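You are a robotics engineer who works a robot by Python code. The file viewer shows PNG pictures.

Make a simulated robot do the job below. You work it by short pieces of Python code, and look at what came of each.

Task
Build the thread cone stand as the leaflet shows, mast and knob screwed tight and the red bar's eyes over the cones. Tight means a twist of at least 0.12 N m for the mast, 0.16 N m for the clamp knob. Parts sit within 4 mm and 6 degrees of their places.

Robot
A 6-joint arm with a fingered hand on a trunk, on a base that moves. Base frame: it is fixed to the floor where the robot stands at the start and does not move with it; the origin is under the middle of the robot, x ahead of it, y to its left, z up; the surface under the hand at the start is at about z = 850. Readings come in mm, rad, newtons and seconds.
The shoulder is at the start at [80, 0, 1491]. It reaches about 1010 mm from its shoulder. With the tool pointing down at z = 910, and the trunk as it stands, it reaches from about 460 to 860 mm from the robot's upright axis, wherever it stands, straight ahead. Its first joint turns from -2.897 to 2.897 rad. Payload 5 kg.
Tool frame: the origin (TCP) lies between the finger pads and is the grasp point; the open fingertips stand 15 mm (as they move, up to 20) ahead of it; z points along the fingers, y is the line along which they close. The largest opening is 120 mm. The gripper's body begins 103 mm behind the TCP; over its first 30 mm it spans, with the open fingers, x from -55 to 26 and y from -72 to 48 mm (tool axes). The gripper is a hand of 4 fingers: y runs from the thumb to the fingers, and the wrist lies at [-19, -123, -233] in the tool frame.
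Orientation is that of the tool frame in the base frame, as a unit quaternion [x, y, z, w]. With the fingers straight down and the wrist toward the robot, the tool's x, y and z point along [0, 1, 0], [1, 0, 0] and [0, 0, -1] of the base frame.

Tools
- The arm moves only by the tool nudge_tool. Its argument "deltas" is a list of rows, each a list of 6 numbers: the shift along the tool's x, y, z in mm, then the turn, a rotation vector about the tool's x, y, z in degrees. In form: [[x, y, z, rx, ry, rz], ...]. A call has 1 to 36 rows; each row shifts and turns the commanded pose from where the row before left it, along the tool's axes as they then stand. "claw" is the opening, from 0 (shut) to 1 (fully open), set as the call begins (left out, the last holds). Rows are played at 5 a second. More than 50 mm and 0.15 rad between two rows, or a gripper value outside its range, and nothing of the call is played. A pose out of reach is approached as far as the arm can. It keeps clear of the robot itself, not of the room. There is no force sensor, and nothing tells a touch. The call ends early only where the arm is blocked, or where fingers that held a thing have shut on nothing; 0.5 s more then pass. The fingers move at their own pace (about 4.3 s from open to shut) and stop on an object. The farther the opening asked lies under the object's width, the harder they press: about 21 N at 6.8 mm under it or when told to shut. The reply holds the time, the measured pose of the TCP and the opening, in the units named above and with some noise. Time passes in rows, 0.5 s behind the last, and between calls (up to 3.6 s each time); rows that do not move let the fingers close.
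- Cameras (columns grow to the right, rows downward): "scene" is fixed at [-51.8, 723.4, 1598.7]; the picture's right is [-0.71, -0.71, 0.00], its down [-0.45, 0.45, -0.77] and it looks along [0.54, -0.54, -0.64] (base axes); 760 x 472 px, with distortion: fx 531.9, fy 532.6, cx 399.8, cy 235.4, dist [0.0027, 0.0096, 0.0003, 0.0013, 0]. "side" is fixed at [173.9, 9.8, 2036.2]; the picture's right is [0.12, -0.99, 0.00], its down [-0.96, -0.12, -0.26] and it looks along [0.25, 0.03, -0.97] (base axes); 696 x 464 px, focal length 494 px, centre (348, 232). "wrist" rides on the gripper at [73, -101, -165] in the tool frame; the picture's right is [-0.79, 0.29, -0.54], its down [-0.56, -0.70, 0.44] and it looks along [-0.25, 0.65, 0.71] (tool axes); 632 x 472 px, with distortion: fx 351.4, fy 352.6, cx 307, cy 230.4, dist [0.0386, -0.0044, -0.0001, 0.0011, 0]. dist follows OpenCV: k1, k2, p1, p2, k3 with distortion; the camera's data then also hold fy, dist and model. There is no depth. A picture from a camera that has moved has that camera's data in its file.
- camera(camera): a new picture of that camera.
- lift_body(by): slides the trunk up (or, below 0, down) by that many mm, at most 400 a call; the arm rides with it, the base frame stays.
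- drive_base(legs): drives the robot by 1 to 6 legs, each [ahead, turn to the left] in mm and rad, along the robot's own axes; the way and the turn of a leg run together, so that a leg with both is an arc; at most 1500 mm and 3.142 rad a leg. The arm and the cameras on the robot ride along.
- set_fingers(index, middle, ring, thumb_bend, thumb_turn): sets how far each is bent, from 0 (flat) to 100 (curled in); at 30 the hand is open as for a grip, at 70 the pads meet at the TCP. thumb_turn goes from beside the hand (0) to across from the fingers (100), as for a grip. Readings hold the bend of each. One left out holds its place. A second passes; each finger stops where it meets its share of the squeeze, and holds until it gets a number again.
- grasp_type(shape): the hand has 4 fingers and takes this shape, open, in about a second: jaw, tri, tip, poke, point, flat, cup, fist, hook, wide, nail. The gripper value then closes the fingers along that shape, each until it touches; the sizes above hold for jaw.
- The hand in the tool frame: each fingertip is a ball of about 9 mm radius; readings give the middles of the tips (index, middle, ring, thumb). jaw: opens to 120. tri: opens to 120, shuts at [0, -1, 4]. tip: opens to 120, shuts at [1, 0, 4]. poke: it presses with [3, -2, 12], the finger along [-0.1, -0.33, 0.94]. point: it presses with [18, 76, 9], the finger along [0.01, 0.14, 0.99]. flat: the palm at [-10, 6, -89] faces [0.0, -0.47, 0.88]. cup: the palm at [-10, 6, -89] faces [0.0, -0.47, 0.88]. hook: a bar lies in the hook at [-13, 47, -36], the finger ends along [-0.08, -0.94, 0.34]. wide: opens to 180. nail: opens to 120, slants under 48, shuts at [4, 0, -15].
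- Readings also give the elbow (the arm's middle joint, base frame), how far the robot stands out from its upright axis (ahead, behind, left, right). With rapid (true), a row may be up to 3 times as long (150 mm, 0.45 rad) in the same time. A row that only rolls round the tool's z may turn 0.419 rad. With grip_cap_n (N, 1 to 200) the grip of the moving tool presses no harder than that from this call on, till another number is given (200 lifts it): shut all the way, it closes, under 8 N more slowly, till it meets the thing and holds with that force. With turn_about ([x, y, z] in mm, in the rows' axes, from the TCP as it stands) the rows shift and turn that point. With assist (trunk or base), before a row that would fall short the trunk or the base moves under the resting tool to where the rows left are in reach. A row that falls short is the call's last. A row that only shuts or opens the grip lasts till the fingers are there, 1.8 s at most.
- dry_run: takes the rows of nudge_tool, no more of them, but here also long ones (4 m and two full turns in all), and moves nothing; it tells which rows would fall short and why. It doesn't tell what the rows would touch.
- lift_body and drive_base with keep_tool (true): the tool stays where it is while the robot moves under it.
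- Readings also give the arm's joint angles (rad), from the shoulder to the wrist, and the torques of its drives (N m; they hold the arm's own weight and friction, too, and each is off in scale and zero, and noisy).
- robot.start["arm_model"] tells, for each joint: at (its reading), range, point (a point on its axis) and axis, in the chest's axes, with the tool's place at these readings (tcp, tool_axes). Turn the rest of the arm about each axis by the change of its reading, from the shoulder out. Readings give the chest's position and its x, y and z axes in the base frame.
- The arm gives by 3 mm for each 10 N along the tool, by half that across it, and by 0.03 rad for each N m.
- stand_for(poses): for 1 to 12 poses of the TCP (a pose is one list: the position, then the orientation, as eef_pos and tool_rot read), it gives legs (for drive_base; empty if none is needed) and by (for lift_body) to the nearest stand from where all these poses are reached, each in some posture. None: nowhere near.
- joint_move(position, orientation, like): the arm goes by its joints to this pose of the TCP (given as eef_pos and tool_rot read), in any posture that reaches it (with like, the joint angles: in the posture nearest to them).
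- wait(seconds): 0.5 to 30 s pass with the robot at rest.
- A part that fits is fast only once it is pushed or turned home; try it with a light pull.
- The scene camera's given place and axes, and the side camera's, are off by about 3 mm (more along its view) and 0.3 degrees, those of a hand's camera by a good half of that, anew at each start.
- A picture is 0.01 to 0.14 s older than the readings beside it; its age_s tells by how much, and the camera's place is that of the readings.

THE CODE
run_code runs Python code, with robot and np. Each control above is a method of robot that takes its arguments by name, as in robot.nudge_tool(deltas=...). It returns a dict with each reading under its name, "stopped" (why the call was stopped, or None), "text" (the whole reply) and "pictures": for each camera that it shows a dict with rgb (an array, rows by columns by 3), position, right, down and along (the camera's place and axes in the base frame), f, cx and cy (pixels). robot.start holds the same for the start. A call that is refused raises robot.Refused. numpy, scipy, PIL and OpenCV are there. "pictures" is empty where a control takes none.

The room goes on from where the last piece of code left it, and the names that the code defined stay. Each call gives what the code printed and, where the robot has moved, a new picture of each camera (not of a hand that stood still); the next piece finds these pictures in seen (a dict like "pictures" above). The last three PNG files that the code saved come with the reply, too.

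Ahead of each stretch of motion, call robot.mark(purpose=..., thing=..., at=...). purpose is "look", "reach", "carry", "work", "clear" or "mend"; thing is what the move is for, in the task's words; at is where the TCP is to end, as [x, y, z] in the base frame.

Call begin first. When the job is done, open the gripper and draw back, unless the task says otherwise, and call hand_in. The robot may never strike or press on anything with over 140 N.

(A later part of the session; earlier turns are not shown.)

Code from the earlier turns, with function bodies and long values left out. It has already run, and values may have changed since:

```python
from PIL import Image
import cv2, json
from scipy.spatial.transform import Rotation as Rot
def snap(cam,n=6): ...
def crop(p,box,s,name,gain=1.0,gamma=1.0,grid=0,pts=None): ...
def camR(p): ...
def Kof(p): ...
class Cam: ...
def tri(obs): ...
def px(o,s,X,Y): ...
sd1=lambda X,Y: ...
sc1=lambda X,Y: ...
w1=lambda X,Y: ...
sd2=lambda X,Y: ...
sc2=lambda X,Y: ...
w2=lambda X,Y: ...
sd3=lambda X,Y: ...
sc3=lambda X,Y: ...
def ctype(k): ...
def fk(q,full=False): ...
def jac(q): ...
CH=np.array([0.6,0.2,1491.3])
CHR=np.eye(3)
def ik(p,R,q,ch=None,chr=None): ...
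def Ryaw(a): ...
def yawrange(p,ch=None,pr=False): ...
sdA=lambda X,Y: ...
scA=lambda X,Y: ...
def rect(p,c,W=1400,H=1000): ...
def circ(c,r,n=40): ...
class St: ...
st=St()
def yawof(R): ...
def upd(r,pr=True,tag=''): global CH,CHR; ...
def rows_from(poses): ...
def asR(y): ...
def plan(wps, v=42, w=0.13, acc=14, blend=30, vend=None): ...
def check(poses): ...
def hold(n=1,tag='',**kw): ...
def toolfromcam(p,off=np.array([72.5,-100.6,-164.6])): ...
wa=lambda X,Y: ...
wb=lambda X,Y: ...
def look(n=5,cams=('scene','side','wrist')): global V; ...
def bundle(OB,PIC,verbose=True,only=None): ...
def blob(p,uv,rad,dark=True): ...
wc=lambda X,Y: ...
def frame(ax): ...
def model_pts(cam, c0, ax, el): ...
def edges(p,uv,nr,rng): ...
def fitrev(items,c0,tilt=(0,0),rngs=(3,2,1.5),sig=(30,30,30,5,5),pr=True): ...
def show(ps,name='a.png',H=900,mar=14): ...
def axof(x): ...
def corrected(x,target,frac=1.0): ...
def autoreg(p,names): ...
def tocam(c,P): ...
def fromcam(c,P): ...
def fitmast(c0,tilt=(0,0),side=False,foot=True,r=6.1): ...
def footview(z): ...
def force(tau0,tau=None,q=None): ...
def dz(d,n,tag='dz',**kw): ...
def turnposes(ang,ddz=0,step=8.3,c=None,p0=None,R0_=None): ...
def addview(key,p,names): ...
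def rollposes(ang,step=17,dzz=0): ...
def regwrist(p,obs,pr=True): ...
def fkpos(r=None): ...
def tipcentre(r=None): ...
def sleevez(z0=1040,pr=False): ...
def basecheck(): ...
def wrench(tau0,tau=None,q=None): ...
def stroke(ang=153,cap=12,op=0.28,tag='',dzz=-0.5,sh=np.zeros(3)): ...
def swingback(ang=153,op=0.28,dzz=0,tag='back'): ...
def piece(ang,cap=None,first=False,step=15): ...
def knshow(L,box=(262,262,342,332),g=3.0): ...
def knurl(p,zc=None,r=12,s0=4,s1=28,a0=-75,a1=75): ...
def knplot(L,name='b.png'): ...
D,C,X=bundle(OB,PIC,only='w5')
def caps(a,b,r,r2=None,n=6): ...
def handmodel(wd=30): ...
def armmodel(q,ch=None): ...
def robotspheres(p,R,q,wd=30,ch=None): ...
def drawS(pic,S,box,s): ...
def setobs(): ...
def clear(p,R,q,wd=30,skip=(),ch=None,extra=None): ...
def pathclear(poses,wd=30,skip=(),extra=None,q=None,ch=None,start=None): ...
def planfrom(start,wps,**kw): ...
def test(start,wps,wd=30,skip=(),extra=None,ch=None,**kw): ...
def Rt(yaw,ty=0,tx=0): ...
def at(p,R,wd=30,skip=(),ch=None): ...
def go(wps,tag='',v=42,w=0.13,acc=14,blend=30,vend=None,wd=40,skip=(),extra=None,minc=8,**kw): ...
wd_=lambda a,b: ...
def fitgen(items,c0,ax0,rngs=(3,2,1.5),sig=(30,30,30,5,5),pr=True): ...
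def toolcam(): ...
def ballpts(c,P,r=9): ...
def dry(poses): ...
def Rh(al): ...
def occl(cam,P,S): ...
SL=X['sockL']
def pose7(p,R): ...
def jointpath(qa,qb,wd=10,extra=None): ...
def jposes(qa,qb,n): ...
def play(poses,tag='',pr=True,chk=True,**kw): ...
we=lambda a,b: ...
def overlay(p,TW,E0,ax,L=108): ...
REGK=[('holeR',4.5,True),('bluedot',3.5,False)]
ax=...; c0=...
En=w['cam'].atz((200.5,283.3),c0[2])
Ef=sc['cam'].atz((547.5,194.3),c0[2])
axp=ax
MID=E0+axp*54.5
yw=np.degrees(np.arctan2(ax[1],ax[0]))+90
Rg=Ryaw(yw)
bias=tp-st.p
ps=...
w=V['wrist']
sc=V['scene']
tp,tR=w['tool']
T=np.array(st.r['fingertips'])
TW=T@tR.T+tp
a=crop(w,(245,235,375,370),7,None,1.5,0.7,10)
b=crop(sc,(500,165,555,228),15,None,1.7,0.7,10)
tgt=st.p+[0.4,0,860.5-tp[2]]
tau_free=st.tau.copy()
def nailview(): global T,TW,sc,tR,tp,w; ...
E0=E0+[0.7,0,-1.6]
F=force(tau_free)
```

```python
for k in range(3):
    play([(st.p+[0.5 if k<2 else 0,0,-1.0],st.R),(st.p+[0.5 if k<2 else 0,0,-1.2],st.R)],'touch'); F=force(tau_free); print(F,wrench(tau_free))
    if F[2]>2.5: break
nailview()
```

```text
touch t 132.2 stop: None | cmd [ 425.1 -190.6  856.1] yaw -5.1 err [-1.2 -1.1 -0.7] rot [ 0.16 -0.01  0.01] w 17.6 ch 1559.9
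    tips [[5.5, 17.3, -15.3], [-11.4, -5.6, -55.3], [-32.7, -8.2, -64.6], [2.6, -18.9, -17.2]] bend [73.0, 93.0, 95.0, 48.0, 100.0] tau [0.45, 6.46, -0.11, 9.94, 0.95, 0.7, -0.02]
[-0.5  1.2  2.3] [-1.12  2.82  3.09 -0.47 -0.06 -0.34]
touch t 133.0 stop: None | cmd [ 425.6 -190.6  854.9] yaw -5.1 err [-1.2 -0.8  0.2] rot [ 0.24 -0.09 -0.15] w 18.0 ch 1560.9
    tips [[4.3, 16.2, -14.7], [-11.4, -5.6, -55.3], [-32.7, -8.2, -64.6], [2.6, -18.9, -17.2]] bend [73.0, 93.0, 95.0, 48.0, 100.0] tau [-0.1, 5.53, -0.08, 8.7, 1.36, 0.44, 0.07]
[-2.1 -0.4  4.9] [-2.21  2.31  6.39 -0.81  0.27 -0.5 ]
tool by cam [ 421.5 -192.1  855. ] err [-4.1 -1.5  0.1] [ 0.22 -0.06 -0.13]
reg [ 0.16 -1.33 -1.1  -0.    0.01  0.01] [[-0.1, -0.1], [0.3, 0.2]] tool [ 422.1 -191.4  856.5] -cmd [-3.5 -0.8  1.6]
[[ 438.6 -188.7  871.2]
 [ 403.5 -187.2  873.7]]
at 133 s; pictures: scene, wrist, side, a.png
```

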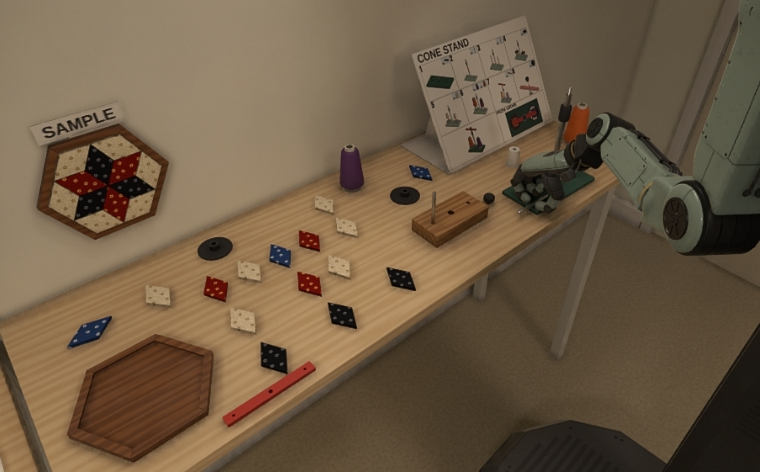

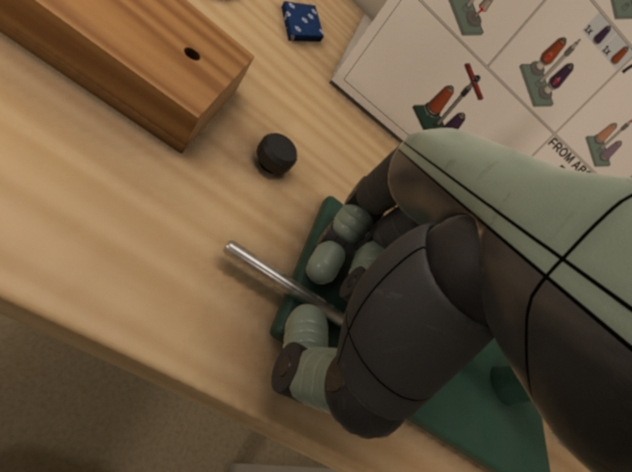

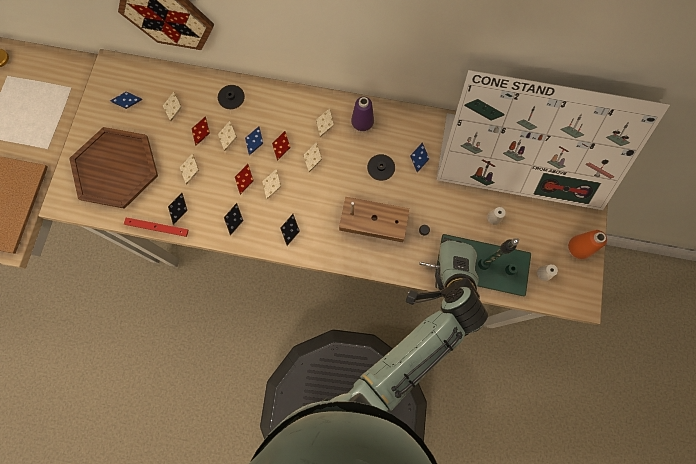

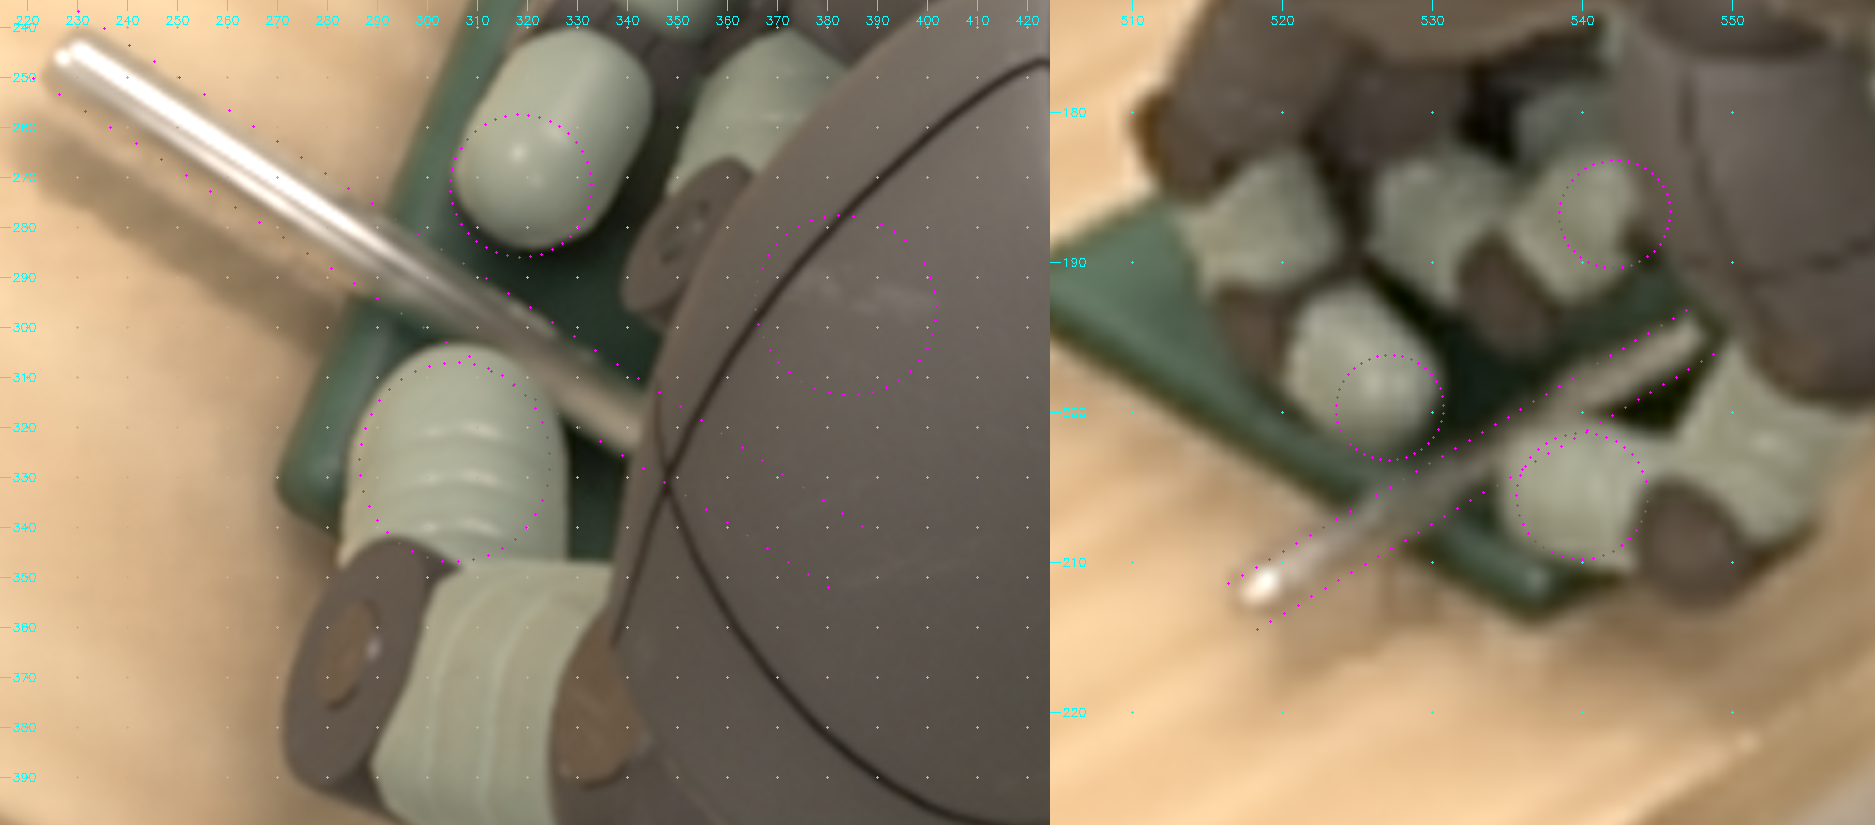

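```python
Wb=w
hold(1,'shut',claw=0,grip_cap_n=5); print(force(tau_free))
nailview(); Wn1=w; Sn1=sc
```

```text
shut t 134.9 stop: None | cmd [ 425.6 -190.6  854.9] yaw -5.1 err [-0.4  0.4  0.6] rot [ 0.15 -0.17 -0.24] w 3.4 ch 1560.1
    tips [[6.1, 8.8, -14.8], [-11.4, -5.0, -63.5], [-33.4, -8.3, -72.0], [3.4, -13.0, -16.6]] bend [75.0, 97.0, 99.0, 48.0, 100.0] tau [0.23, 4.08, -0.03, 8.13, 0.58, -0.03, 0.02]
[ 1.  -0.   5.2]
tool by cam [ 423.4 -192.1  854.6] err [-2.2 -1.5 -0.3] [ 0.22 -0.25 -0.18]
reg [ 0.42 -1.26 -0.87 -0.01  0.01  0.02] [[-0.1, -0.2], [0.4, 0.3]] tool [ 424.1 -191.7  856. ] -cmd [-1.5 -1.1  1.1]
[[ 433.3 -186.5  870.9]
 [ 411.4 -187.2  872.6]]
at 135 s; pictures: scene, wrist, side, a.png
```

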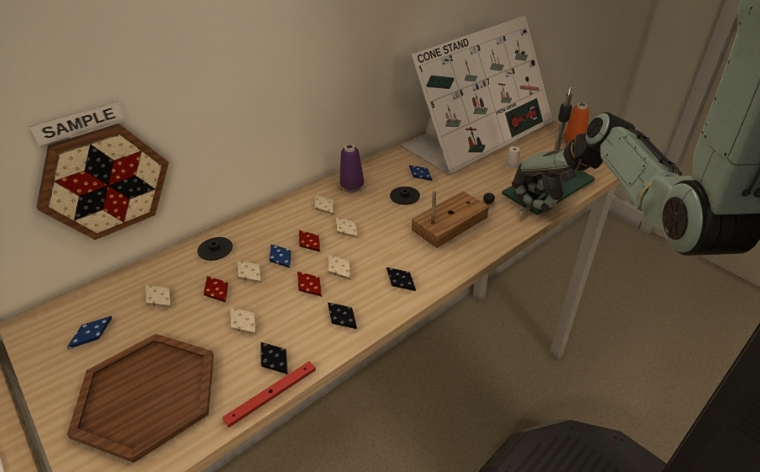

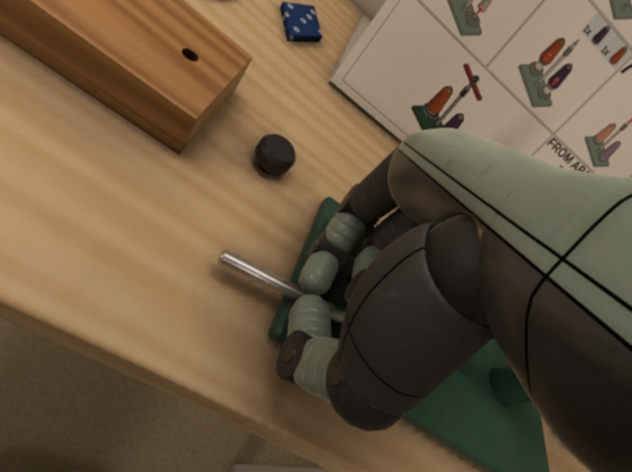

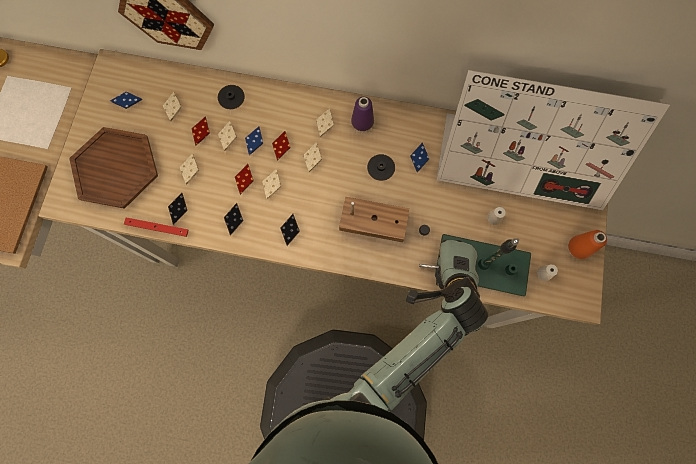

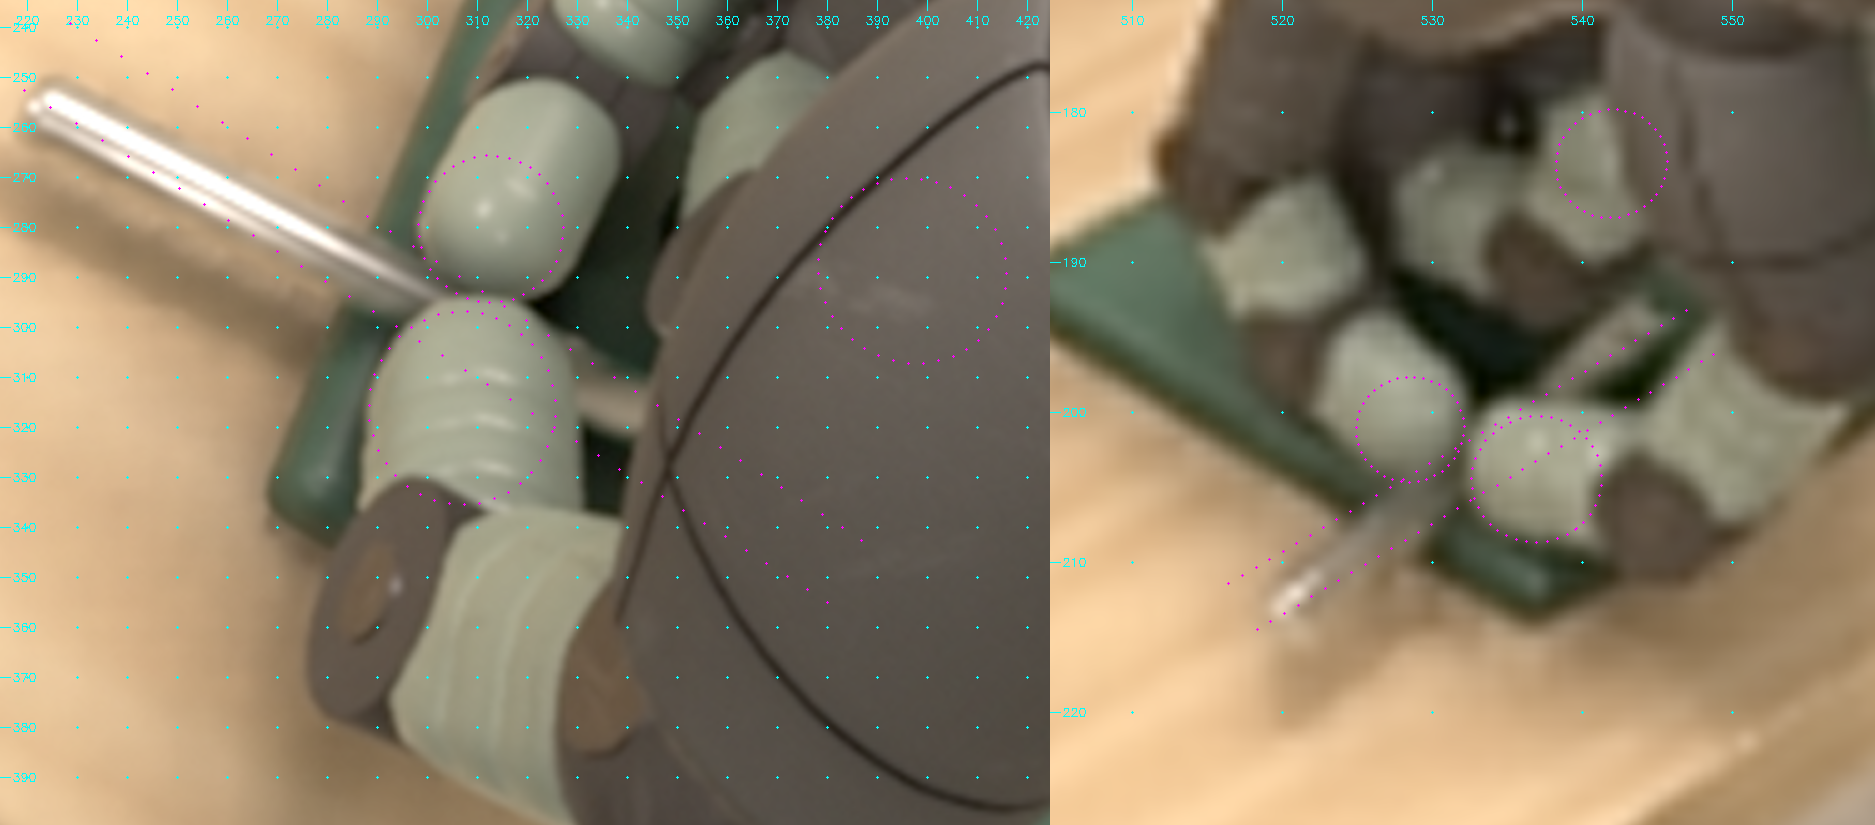

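```python
def pinfit(w,sc,E,ax,sw=((3,40),(62,66)),ss=((3,36),(84,102))):
    it=[(w,('s',a,b,3.6,3.6,(1,-1))) for a,b in sw]+[(sc,('s',a,b,3.6,3.6,(1,-1))) for a,b in ss]
    return fitgen(it,E,ax,rngs=(2,1.5,1),sig=(5,1,5,5,5))
dz(-0+7,2,'lift')
nailview(); Wn2=w; Sn2=sc
upd(robot.wait(seconds=1.5))
nailview(); Wn3=w; Sn3=sc
Image.fromarray(np.vstack([np.hstack([crop(p,(210,235,355,340),4,None,1.5,0.7,10) for p in(Wn1,Wn2,Wn3)]),np.hstack([crop(p,(505,180,563,222),10,None,1.7,0.7,10) for p in(Sn1,Sn2,Sn3)])])).save('a.png')
```

```text
lift t 135.8 stop: None | cmd [ 425.6 -190.6  861.9] yaw -5.1 err [-1.5 -0.6 -1.1] rot [ 0.16 -0.01 -0.08] w 2.2 ch 1560.0
    tips [[6.2, 8.4, -15.0], [-11.1, -4.6, -66.8], [-33.1, -5.6, -76.9], [3.4, -13.0, -16.6]] bend [75.0, 99.0, 100.0, 49.0, 100.0] tau [-0.09, 6.24, -0.16, 10.25, 1.12, 0.64, 0.14]
tool by cam [ 421.8 -192.1  860.8] err [-3.8 -1.5 -1.1] [ 0.08 -0.04 -0.17]
reg [-0.95 -0.78 -0.73 -0.01 -0.01  0.01] [[-0.1, -0.2], [0.1, 0.3]] tool [ 421.9 -190.8  861.1] -cmd [-3.7 -0.2 -0.8]
[[ 430.8 -185.5  876.1]
 [ 409.3 -186.3  877.7]]
 t 137.3 stop: None | cmd [ 425.6 -190.6  861.9] yaw -5.1 err [-1.3 -0.7 -1.1] rot [ 0.16 -0.01 -0.08] w 1.6 ch 1560.0
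    tips [[4.9, 8.1, -14.5], [-11.1, -4.6, -66.8], [-33.1, -5.6, -76.9], [3.4, -13.0, -16.6]] bend [75.0, 100.0, 100.0, 48.0, 100.0] tau [0.23, 6.18, -0.09, 10.58, 1.28, 0.62, 0.1]
tool by cam [ 422.  -192.2  860.9] err [-3.6 -1.6 -1. ] [ 0.07 -0.04 -0.17]
reg [-0.8  -0.87 -0.68 -0.01 -0.    0.01] [[-0.1, -0.2], [0.1, 0.3]] tool [ 422.2 -191.1  861.3] -cmd [-3.4 -0.5 -0.6]
[[ 430.8 -187.   875.8]
 [ 409.6 -186.5  877.9]]
at 137 s; pictures: scene, wrist, side, a.png
```

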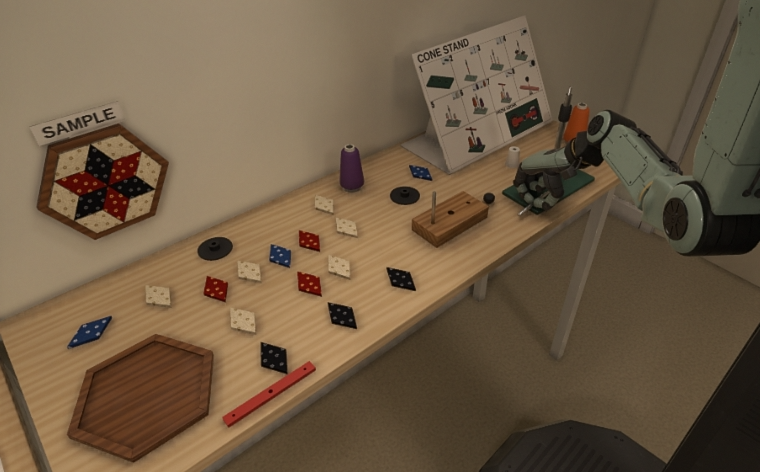

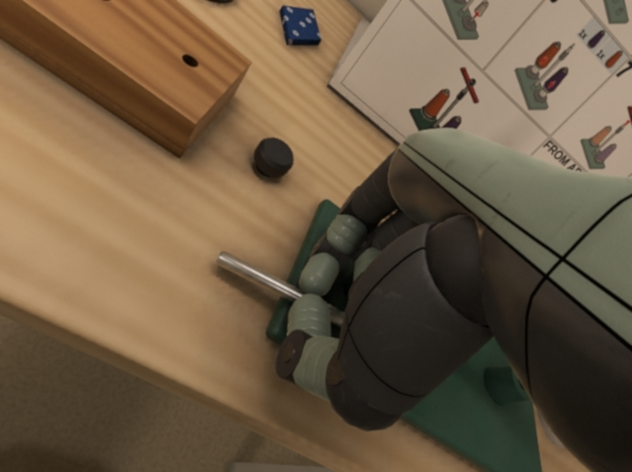

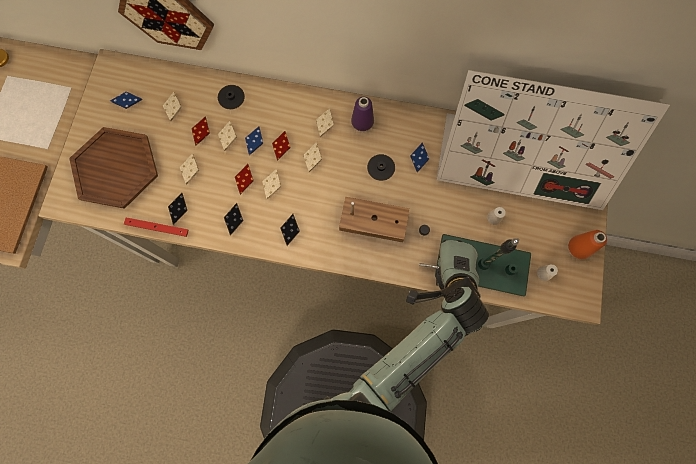

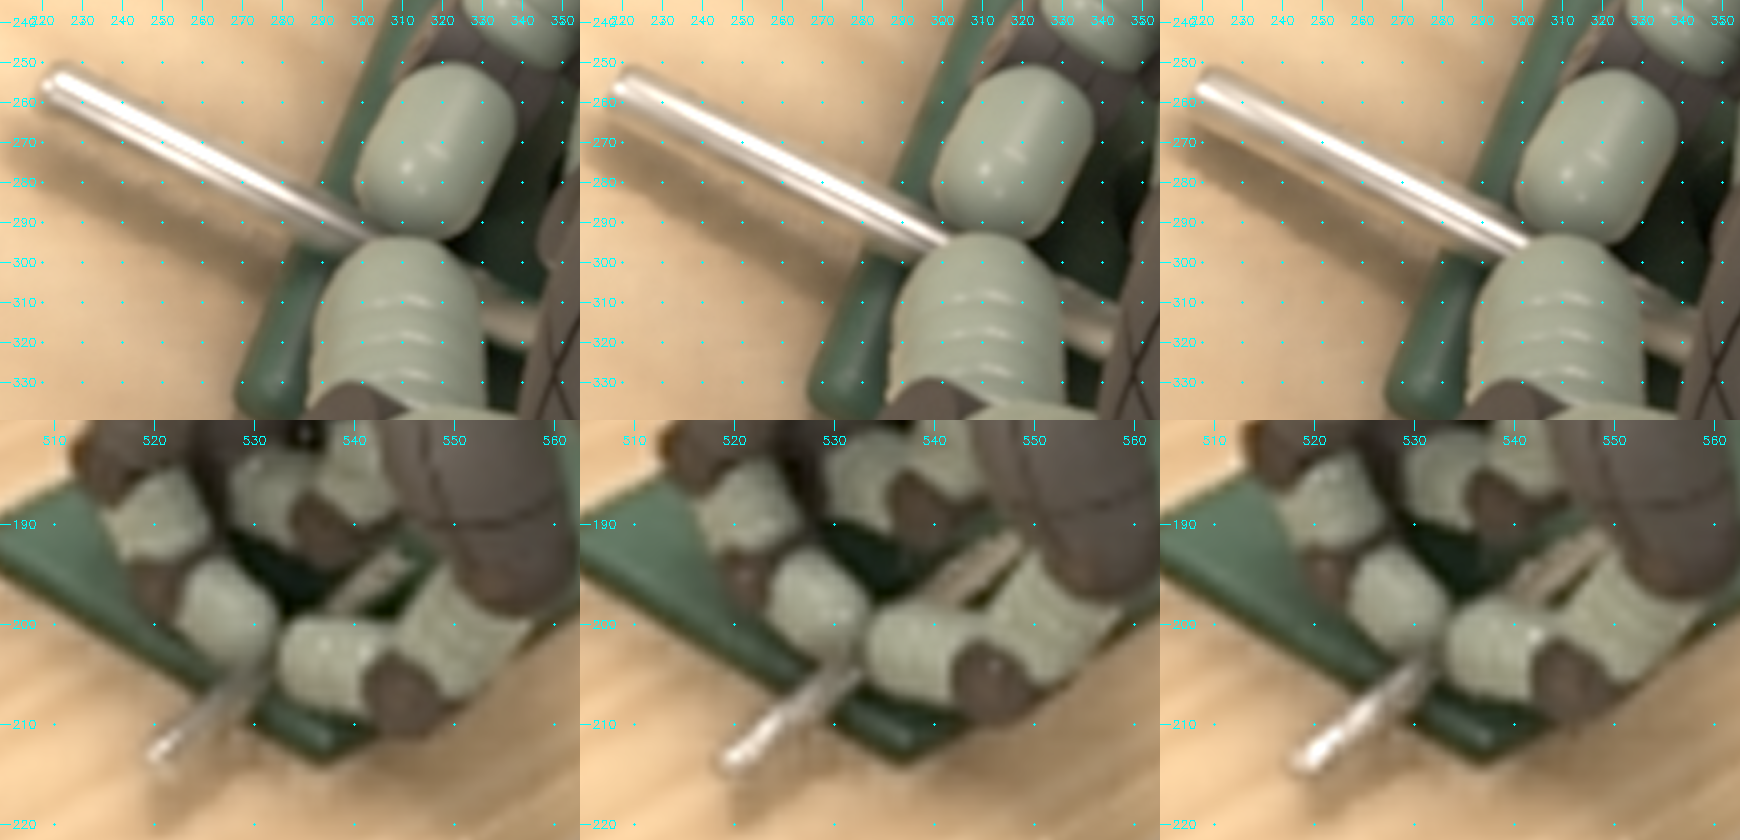

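```python
for W_,S_ in((Wn1,Sn1),(Wn2,Sn2),(Wn3,Sn3)):
    tp,tR=W_['tool']
    Pn=tri([(W_['cam'],(218,256) if W_ is not Wn1 else (220,255)),(S_['cam'],(518.7,214.4))]); Pm=tp+tR@[-8,-0.8,-12]
    c0,ax=pinfit(W_,S_,Pn,Pm-Pn)
    e=tR.T@(c0-tp); a=tR.T@ax; print('   end',e.round(2),'axis',a.round(4),'at x=5',(e+a*(5-e[0])/a[0]).round(2))
show([Wn3,Sn3])
def flow(A,B,box):
    x0,y0,x1,y1=box; a=A['rgbf'][y0:y1,x0:x1].sum(2).astype(np.float32); b=B['rgbf'][y0:y1,x0:x1].sum(2).astype(np.float32)
    return cv2.findTransformECC(a,b,np.eye(2,3,dtype=np.float32),cv2.MOTION_TRANSLATION,(3,100,1e-6),None,1)[1][:,2].round(2)
print('end',flow(Wn2,Wn3,(212,247,232,263)),'index',flow(Wn2,Wn3,(296,262,335,292)),'thumb',flow(Wn2,Wn3,(286,298,326,335)))
for W_ in(Wn1,Wn2,Wn3):
    g=W_['rgbf'].sum(2); o=[]
    for u,v0,v1 in((230,250,272),(260,266,286),(285,278,298),(338,308,328)):
        col=g[v0:v1,u-1:u+2].mean(1); ww=np.clip(col-(col.max()*0.6+col.min()*0.4),0,None); o.append(round(float(v0+(ww*np.arange(v1-v0)).sum()/ww.sum()),2))
    print(o)
```

```text
fit [ 423.03 -135.31  866.5 ] [ 0.0006 -0.9991  0.0426] sd [1.6  1.   2.66 2.4  3.85] rms px [0.17, 0.44, 0.2, 0.42]
   end [ 56.14  -6.2  -10.27] axis [-0.9946  0.0933 -0.0465] at x=5 [  5.    -1.41 -12.66]
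fit [ 413.   -134.37  882.3 ] [ 0.0236 -0.9996  0.0168] sd [1.98 1.   3.44 2.49 4.22] rms px [0.21, 0.39, 0.24, 0.31]
   end [ 55.44 -14.07 -21.13] axis [-0.9931  0.1156 -0.0184] at x=5 [  5.    -8.19 -22.06]
fit [ 413.08 -134.64  883.11] [ 0.0044 -0.9995  0.0314] sd [1.55 1.   2.68 2.24 3.79] rms px [0.22, 0.39, 0.34, 0.31]
   end [ 55.37 -14.31 -21.75] axis [-0.9948  0.0965 -0.0328] at x=5 [  5.    -9.42 -23.41]
end [0.39 0.63] index [0.84 1.04] thumb [-0.28  0.44]
[257.04, 272.57, 285.32, 316.35]
[259.14, 274.12, 286.95, 318.88]
[260.57, 274.34, 288.01, 319.88]
at 137 s; pictures: a.png
```

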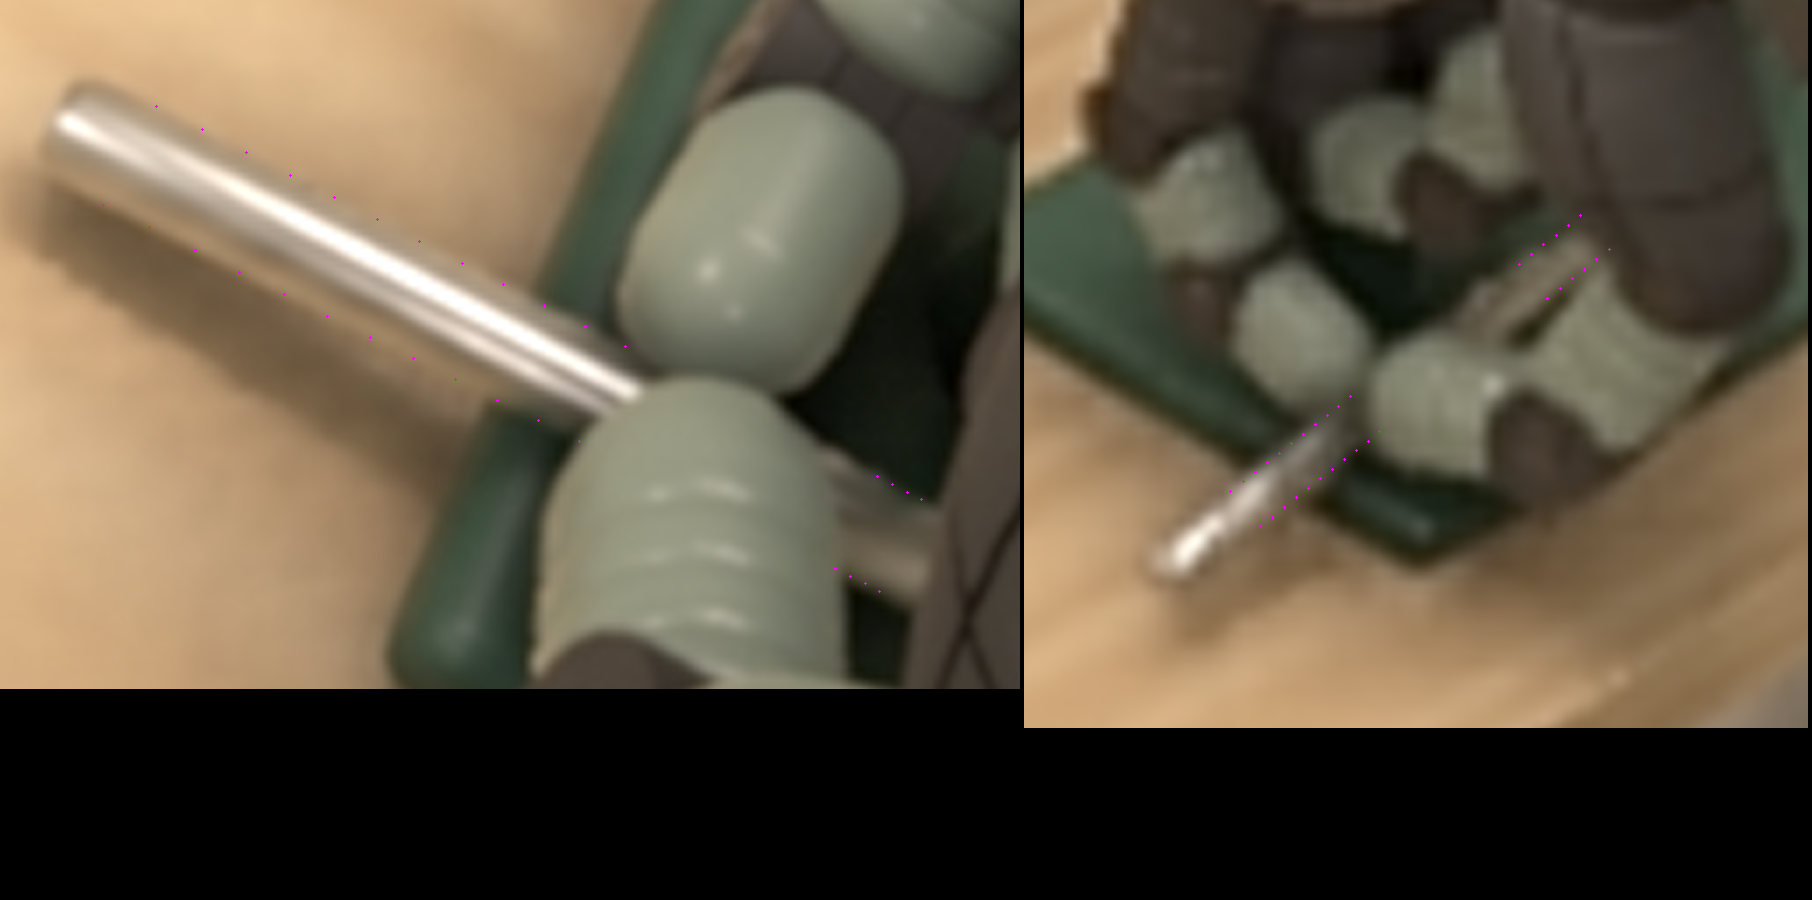

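```python
upd(robot.wait(seconds=3))
nailview(); Wn4=w; Sn4=sc
print('end',flow(Wn3,Wn4,(212,247,232,263)),'index',flow(Wn3,Wn4,(296,262,335,292)),'thumb',flow(Wn3,Wn4,(286,298,326,335)))
def pinrows(W_):
    g=W_['rgbf'].sum(2); o=[]
    for u,v0,v1 in((230,250,272),(260,266,286),(285,278,298),(338,308,328)):
        col=g[v0:v1,u-1:u+2].mean(1); ww=np.clip(col-(col.max()*0.6+col.min()*0.4),0,None); o.append(round(float(v0+(ww*np.arange(v1-v0)).sum()/ww.sum()),2))
    return o
print(pinrows(Wn3),pinrows(Wn4))
Image.fromarray(np.hstack([crop(p,(210,235,355,340),6,None,1.5,0.7,10) for p in(Wn3,Wn4)])).save('a.png')
crop(V['side'],(405,250,450,280),20,'b.png',1.3,0.8,10);
```

```text
t 140.3 stop: None | cmd [ 425.6 -190.6  861.9] yaw -5.1 err [-1.3 -0.7 -1.1] rot [ 0.16 -0.01 -0.08] w 2.2 ch 1560.0
    tips [[6.5, 8.1, -15.1], [-11.1, -4.6, -66.8], [-33.1, -5.6, -76.9], [3.4, -13.0, -16.6]] bend [75.0, 100.0, 100.0, 48.0, 100.0] tau [0.23, 6.22, 0.04, 10.8, 1.22, 0.64, 0.1]
tool by cam [ 422.  -192.2  860.8] err [-3.6 -1.6 -1.1] [ 0.07 -0.04 -0.17]
reg [-0.76 -0.9  -0.72 -0.01 -0.    0.01] [[-0.1, -0.2], [0.1, 0.3]] tool [ 422.2 -191.1  861.3] -cmd [-3.3 -0.5 -0.6]
[[ 430.9 -185.4  876.4]
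 [ 409.6 -186.5  877.9]]
end [-0.79  1.09] index [-0.2   0.06] thumb [0.76 0.9 ]
[260.57, 274.34, 288.01, 319.88] [260.83, 275.28, 287.97, 319.53]
at 140 s; pictures: scene, wrist, side, a.png, b.png
```

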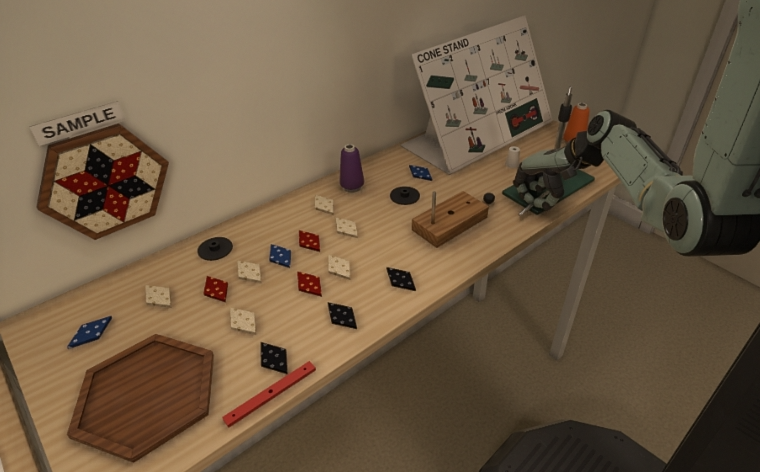

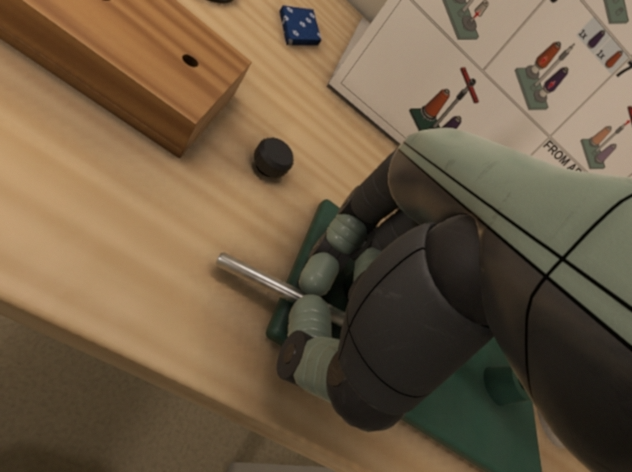

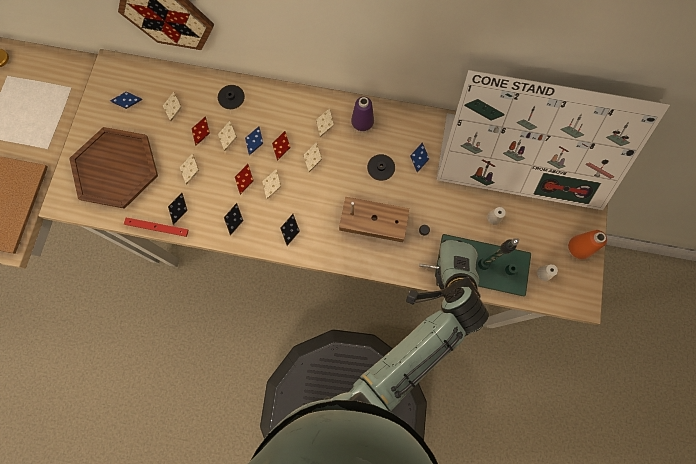

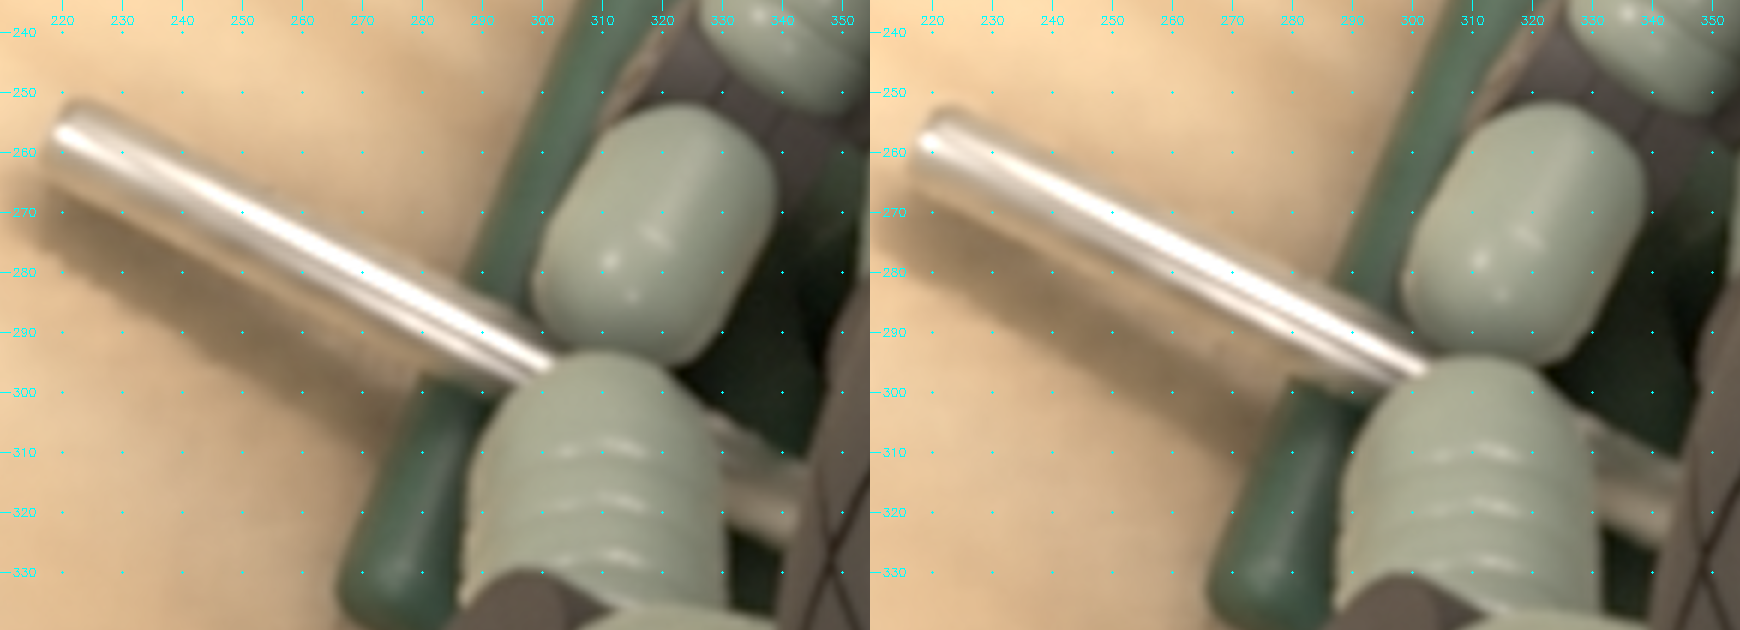

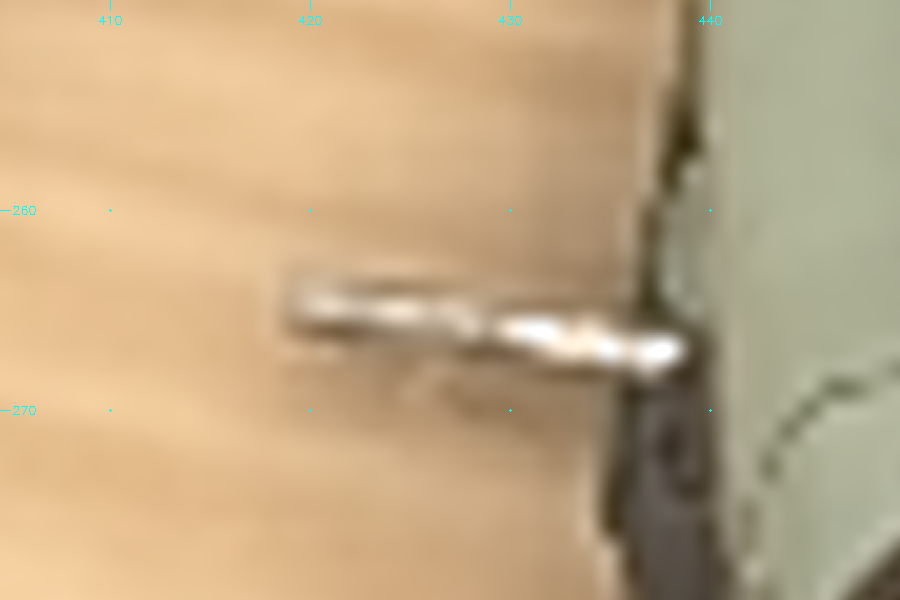

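```python
robot.mark(purpose='mend',thing='fallen spool pin',at=[462,-232,925])
pinN=np.array(caps((57,-7,-9),(-52,4,-16),4,n=12))
go([(st.p+[0,0,40],None,14),(st.p+[30,25,75],None)],'lift',v=10,acc=5,wd=10,extra=pinN)
look(4); print(pinrows(V['wrist']))
aT=np.array([-0.992,0.10,-0.07]); aT/=np.linalg.norm(aT); footT=np.array([5,-2,-12])+57*aT
def Rup(al,aT):
    R=Rh(al); v=R@aT; n=np.cross(v,[0,0,-1]); return Rot.from_rotvec(n/np.linalg.norm(n)*np.arcsin(np.linalg.norm(n))).as_matrix()@R
qa,_=ik(st.p,st.R,st.q)
for al in(-5,-12,-20,-30):
    Rf=Rup(al,aT); P=lambda h:SL+[0,0,h]-Rf@footT+[2,0,0]
    qb,e=ik(P(22),Rf,[-0.05,-0.11,0,1.11,1.5,1.43,0.4]); qe,e=ik(P(-20),Rf,qb)
    ps=jposes(qa,qb,30)+[(P(h),Rf) for h in(0,-20)]; S=robotspheres(P(4),Rf,qb,8)
    print(al,qb.round(2),qe.round(2),dry(ps).split('\n')[0][:120],'vis',[round(occl(C[k],SL,S)) for k in('scene','side')])
    if al==-20: print(jointpath(qa,qb,extra=pinN))
```

```text
clearance {'ikerr': 0.0, 'mast': 40.2, 'block': 60.6, 'knob': 43.8, 'jm': 0.65} 11 rows
lift t 142.8 stop: None | cmd [ 455.6 -165.6  936.9] yaw -5.1 err [ 0.3  0.8 -1. ] rot [ 0.25  0.07 -0.08] w 2.1 ch 1560.0
    tips [[6.5, 8.1, -15.1], [-11.1, -4.6, -66.8], [-33.1, -5.6, -76.9], [3.4, -13.0, -16.6]] bend [75.0, 100.0, 100.0, 48.0, 100.0] tau [0.66, 6.75, -0.07, 10.77, 1.14, 0.76, 0.05]
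tool by cam [ 452.5 -165.6  935.9] err [-3.1  0.  -0.9] [ 0.19  0.06 -0.1 ]
[260.95, 275.43, 288.05, 308.22]
-5 [ 0.46 -0.28  0.    1.26  0.47  0.64  1.31] [ 0.46 -0.19  0.    1.01  0.39  0.78  1.41] every row is in reach vis [0, 5]
-12 [ 0.3  -0.26  0.    1.24  0.84  0.78  1.02] [ 0.3  -0.17  0.    1.    0.74  0.89  1.17] every row is in reach vis [-3, 7]
-20 [ 0.16 -0.22  0.    1.21  1.12  0.97  0.84] [ 0.16 -0.12  0.    0.96  1.03  1.05  1.01] every row is in reach vis [-9, 10]
   0.0 [ 456. -166.  937.] pin end [ 448. -255.  933.]
   0.2 [ 535. -138.  940.] pin end [ 510. -220.  912.]
   0.4 [ 581. -131.  955.] pin end [ 547. -193.  898.]
   0.6 [ 586. -151.  967.] pin end [ 557. -184.  888.]
   0.8 [ 547. -191.  967.] pin end [ 535. -198.  878.]
   1.0 [ 464. -231.  959.] pin end [ 477. -226.  870.]
{'mast': 17, 'block': 47, 'knob': 49, 'leaflet': 88}
-30 [ 0.03 -0.14  0.    1.14  1.33  1.21  0.73] [ 0.03 -0.04  0.    0.87  1.27  1.25  0.91] every row is in reach vis [-19, 13]
at 143 s; pictures: scene, wrist, side
```

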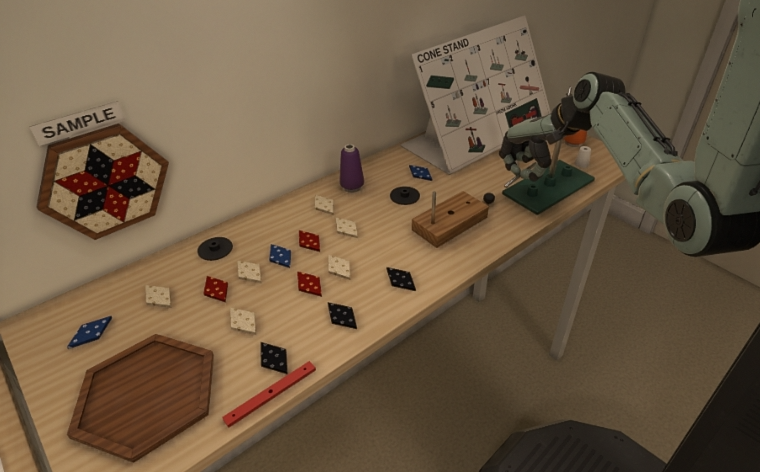

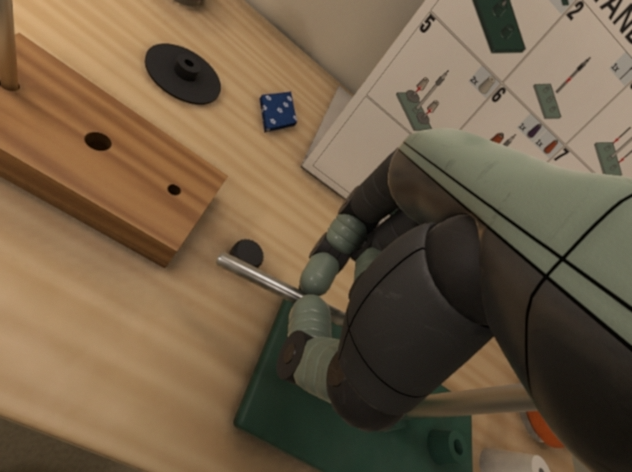

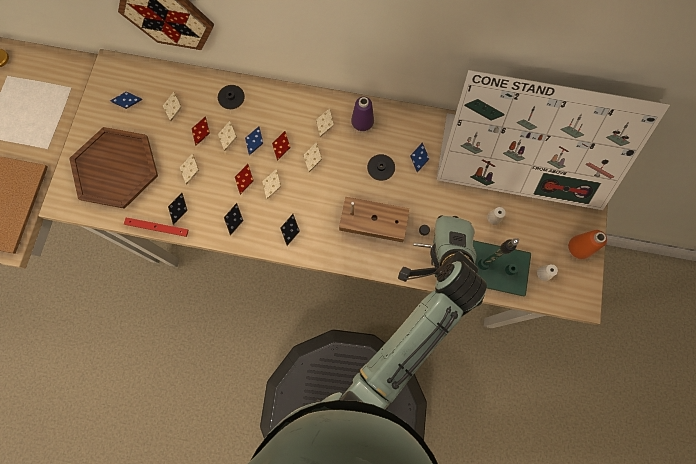

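```python
al=-20; Rf=Rup(al,aT); Pf_=SL+[2,0,25]-Rf@footT
qb,e=ik(Pf_,Rf,[-0.05,-0.11,0,1.11,1.5,1.43,0.4])
def jp(qa,qb,ts):
    out=[]
    for t in ts:
        p,R=fk(qa+(qb-qa)*t); out.append((CHR@p+CH,CHR@R))
    return out
def ease(n,ramp=3):
    i=np.arange(n); sp=np.minimum(1,np.minimum((i+1)/ramp,(n-i)/ramp)); return np.cumsum(sp)/sp.sum()
ps=jp(qa,qb,0.78*ease(20)); ps=[(p,Rot.from_matrix(R).as_matrix()) for p,R in ps]
print(np.abs(np.array(rows_from(ps))).max(0),(qa+(qb-qa)*.78).round(2))
play(ps,'swing',chk=False); print(st.q)
look(6); w=V['wrist']; sc=V['scene']; sd=V['side']; print(pinrows(w))
def around(p,P,h,s,g=1.5,pts=None):
    u,v=p['cam'].proj(np.array(P,float)).round().astype(int); return crop(p,(int(u-h),int(v-h),int(u+h),int(v+h)),s,None,g,0.8,10,pts)
Pc=st.p+st.R@[3,-2,-12]
Image.fromarray(np.hstack([around(sc,Pc,35,12),around(sd,Pc,35,12,1.3)])).save('a.png')
```

```text
[ 9.2523 17.2813  9.6147  3.7709  3.4727  4.0263] [ 0.26 -0.21  0.    1.38  0.95  0.5   0.53]
swing t 147.7 stop: None | cmd [ 552.4 -186.1  970.6] yaw -89.4 err [-2.  -0.  -1.5] rot [0.08 0.04 0.05] w 1.5 ch 1560.0
    tips [[6.5, 8.1, -15.1], [-11.1, -4.6, -66.8], [-33.1, -5.6, -76.9], [2.9, -13.4, -15.8]] bend [75.0, 100.0, 100.0, 49.0, 100.0] tau [0.65, 5.41, -0.22, 10.22, -1.15, 0.98, -0.04]
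[ 0.262 -0.218  0.     1.375  0.934  0.496  0.539]
tool by cam [ 549.9 -186.4  969.6] err [-2.5 -0.4 -1. ] [ 0.09 -0.01 -0.03]
[256.73, 277.26, 281.84, 326.65]
at 148 s; pictures: scene, wrist, side, a.png
```

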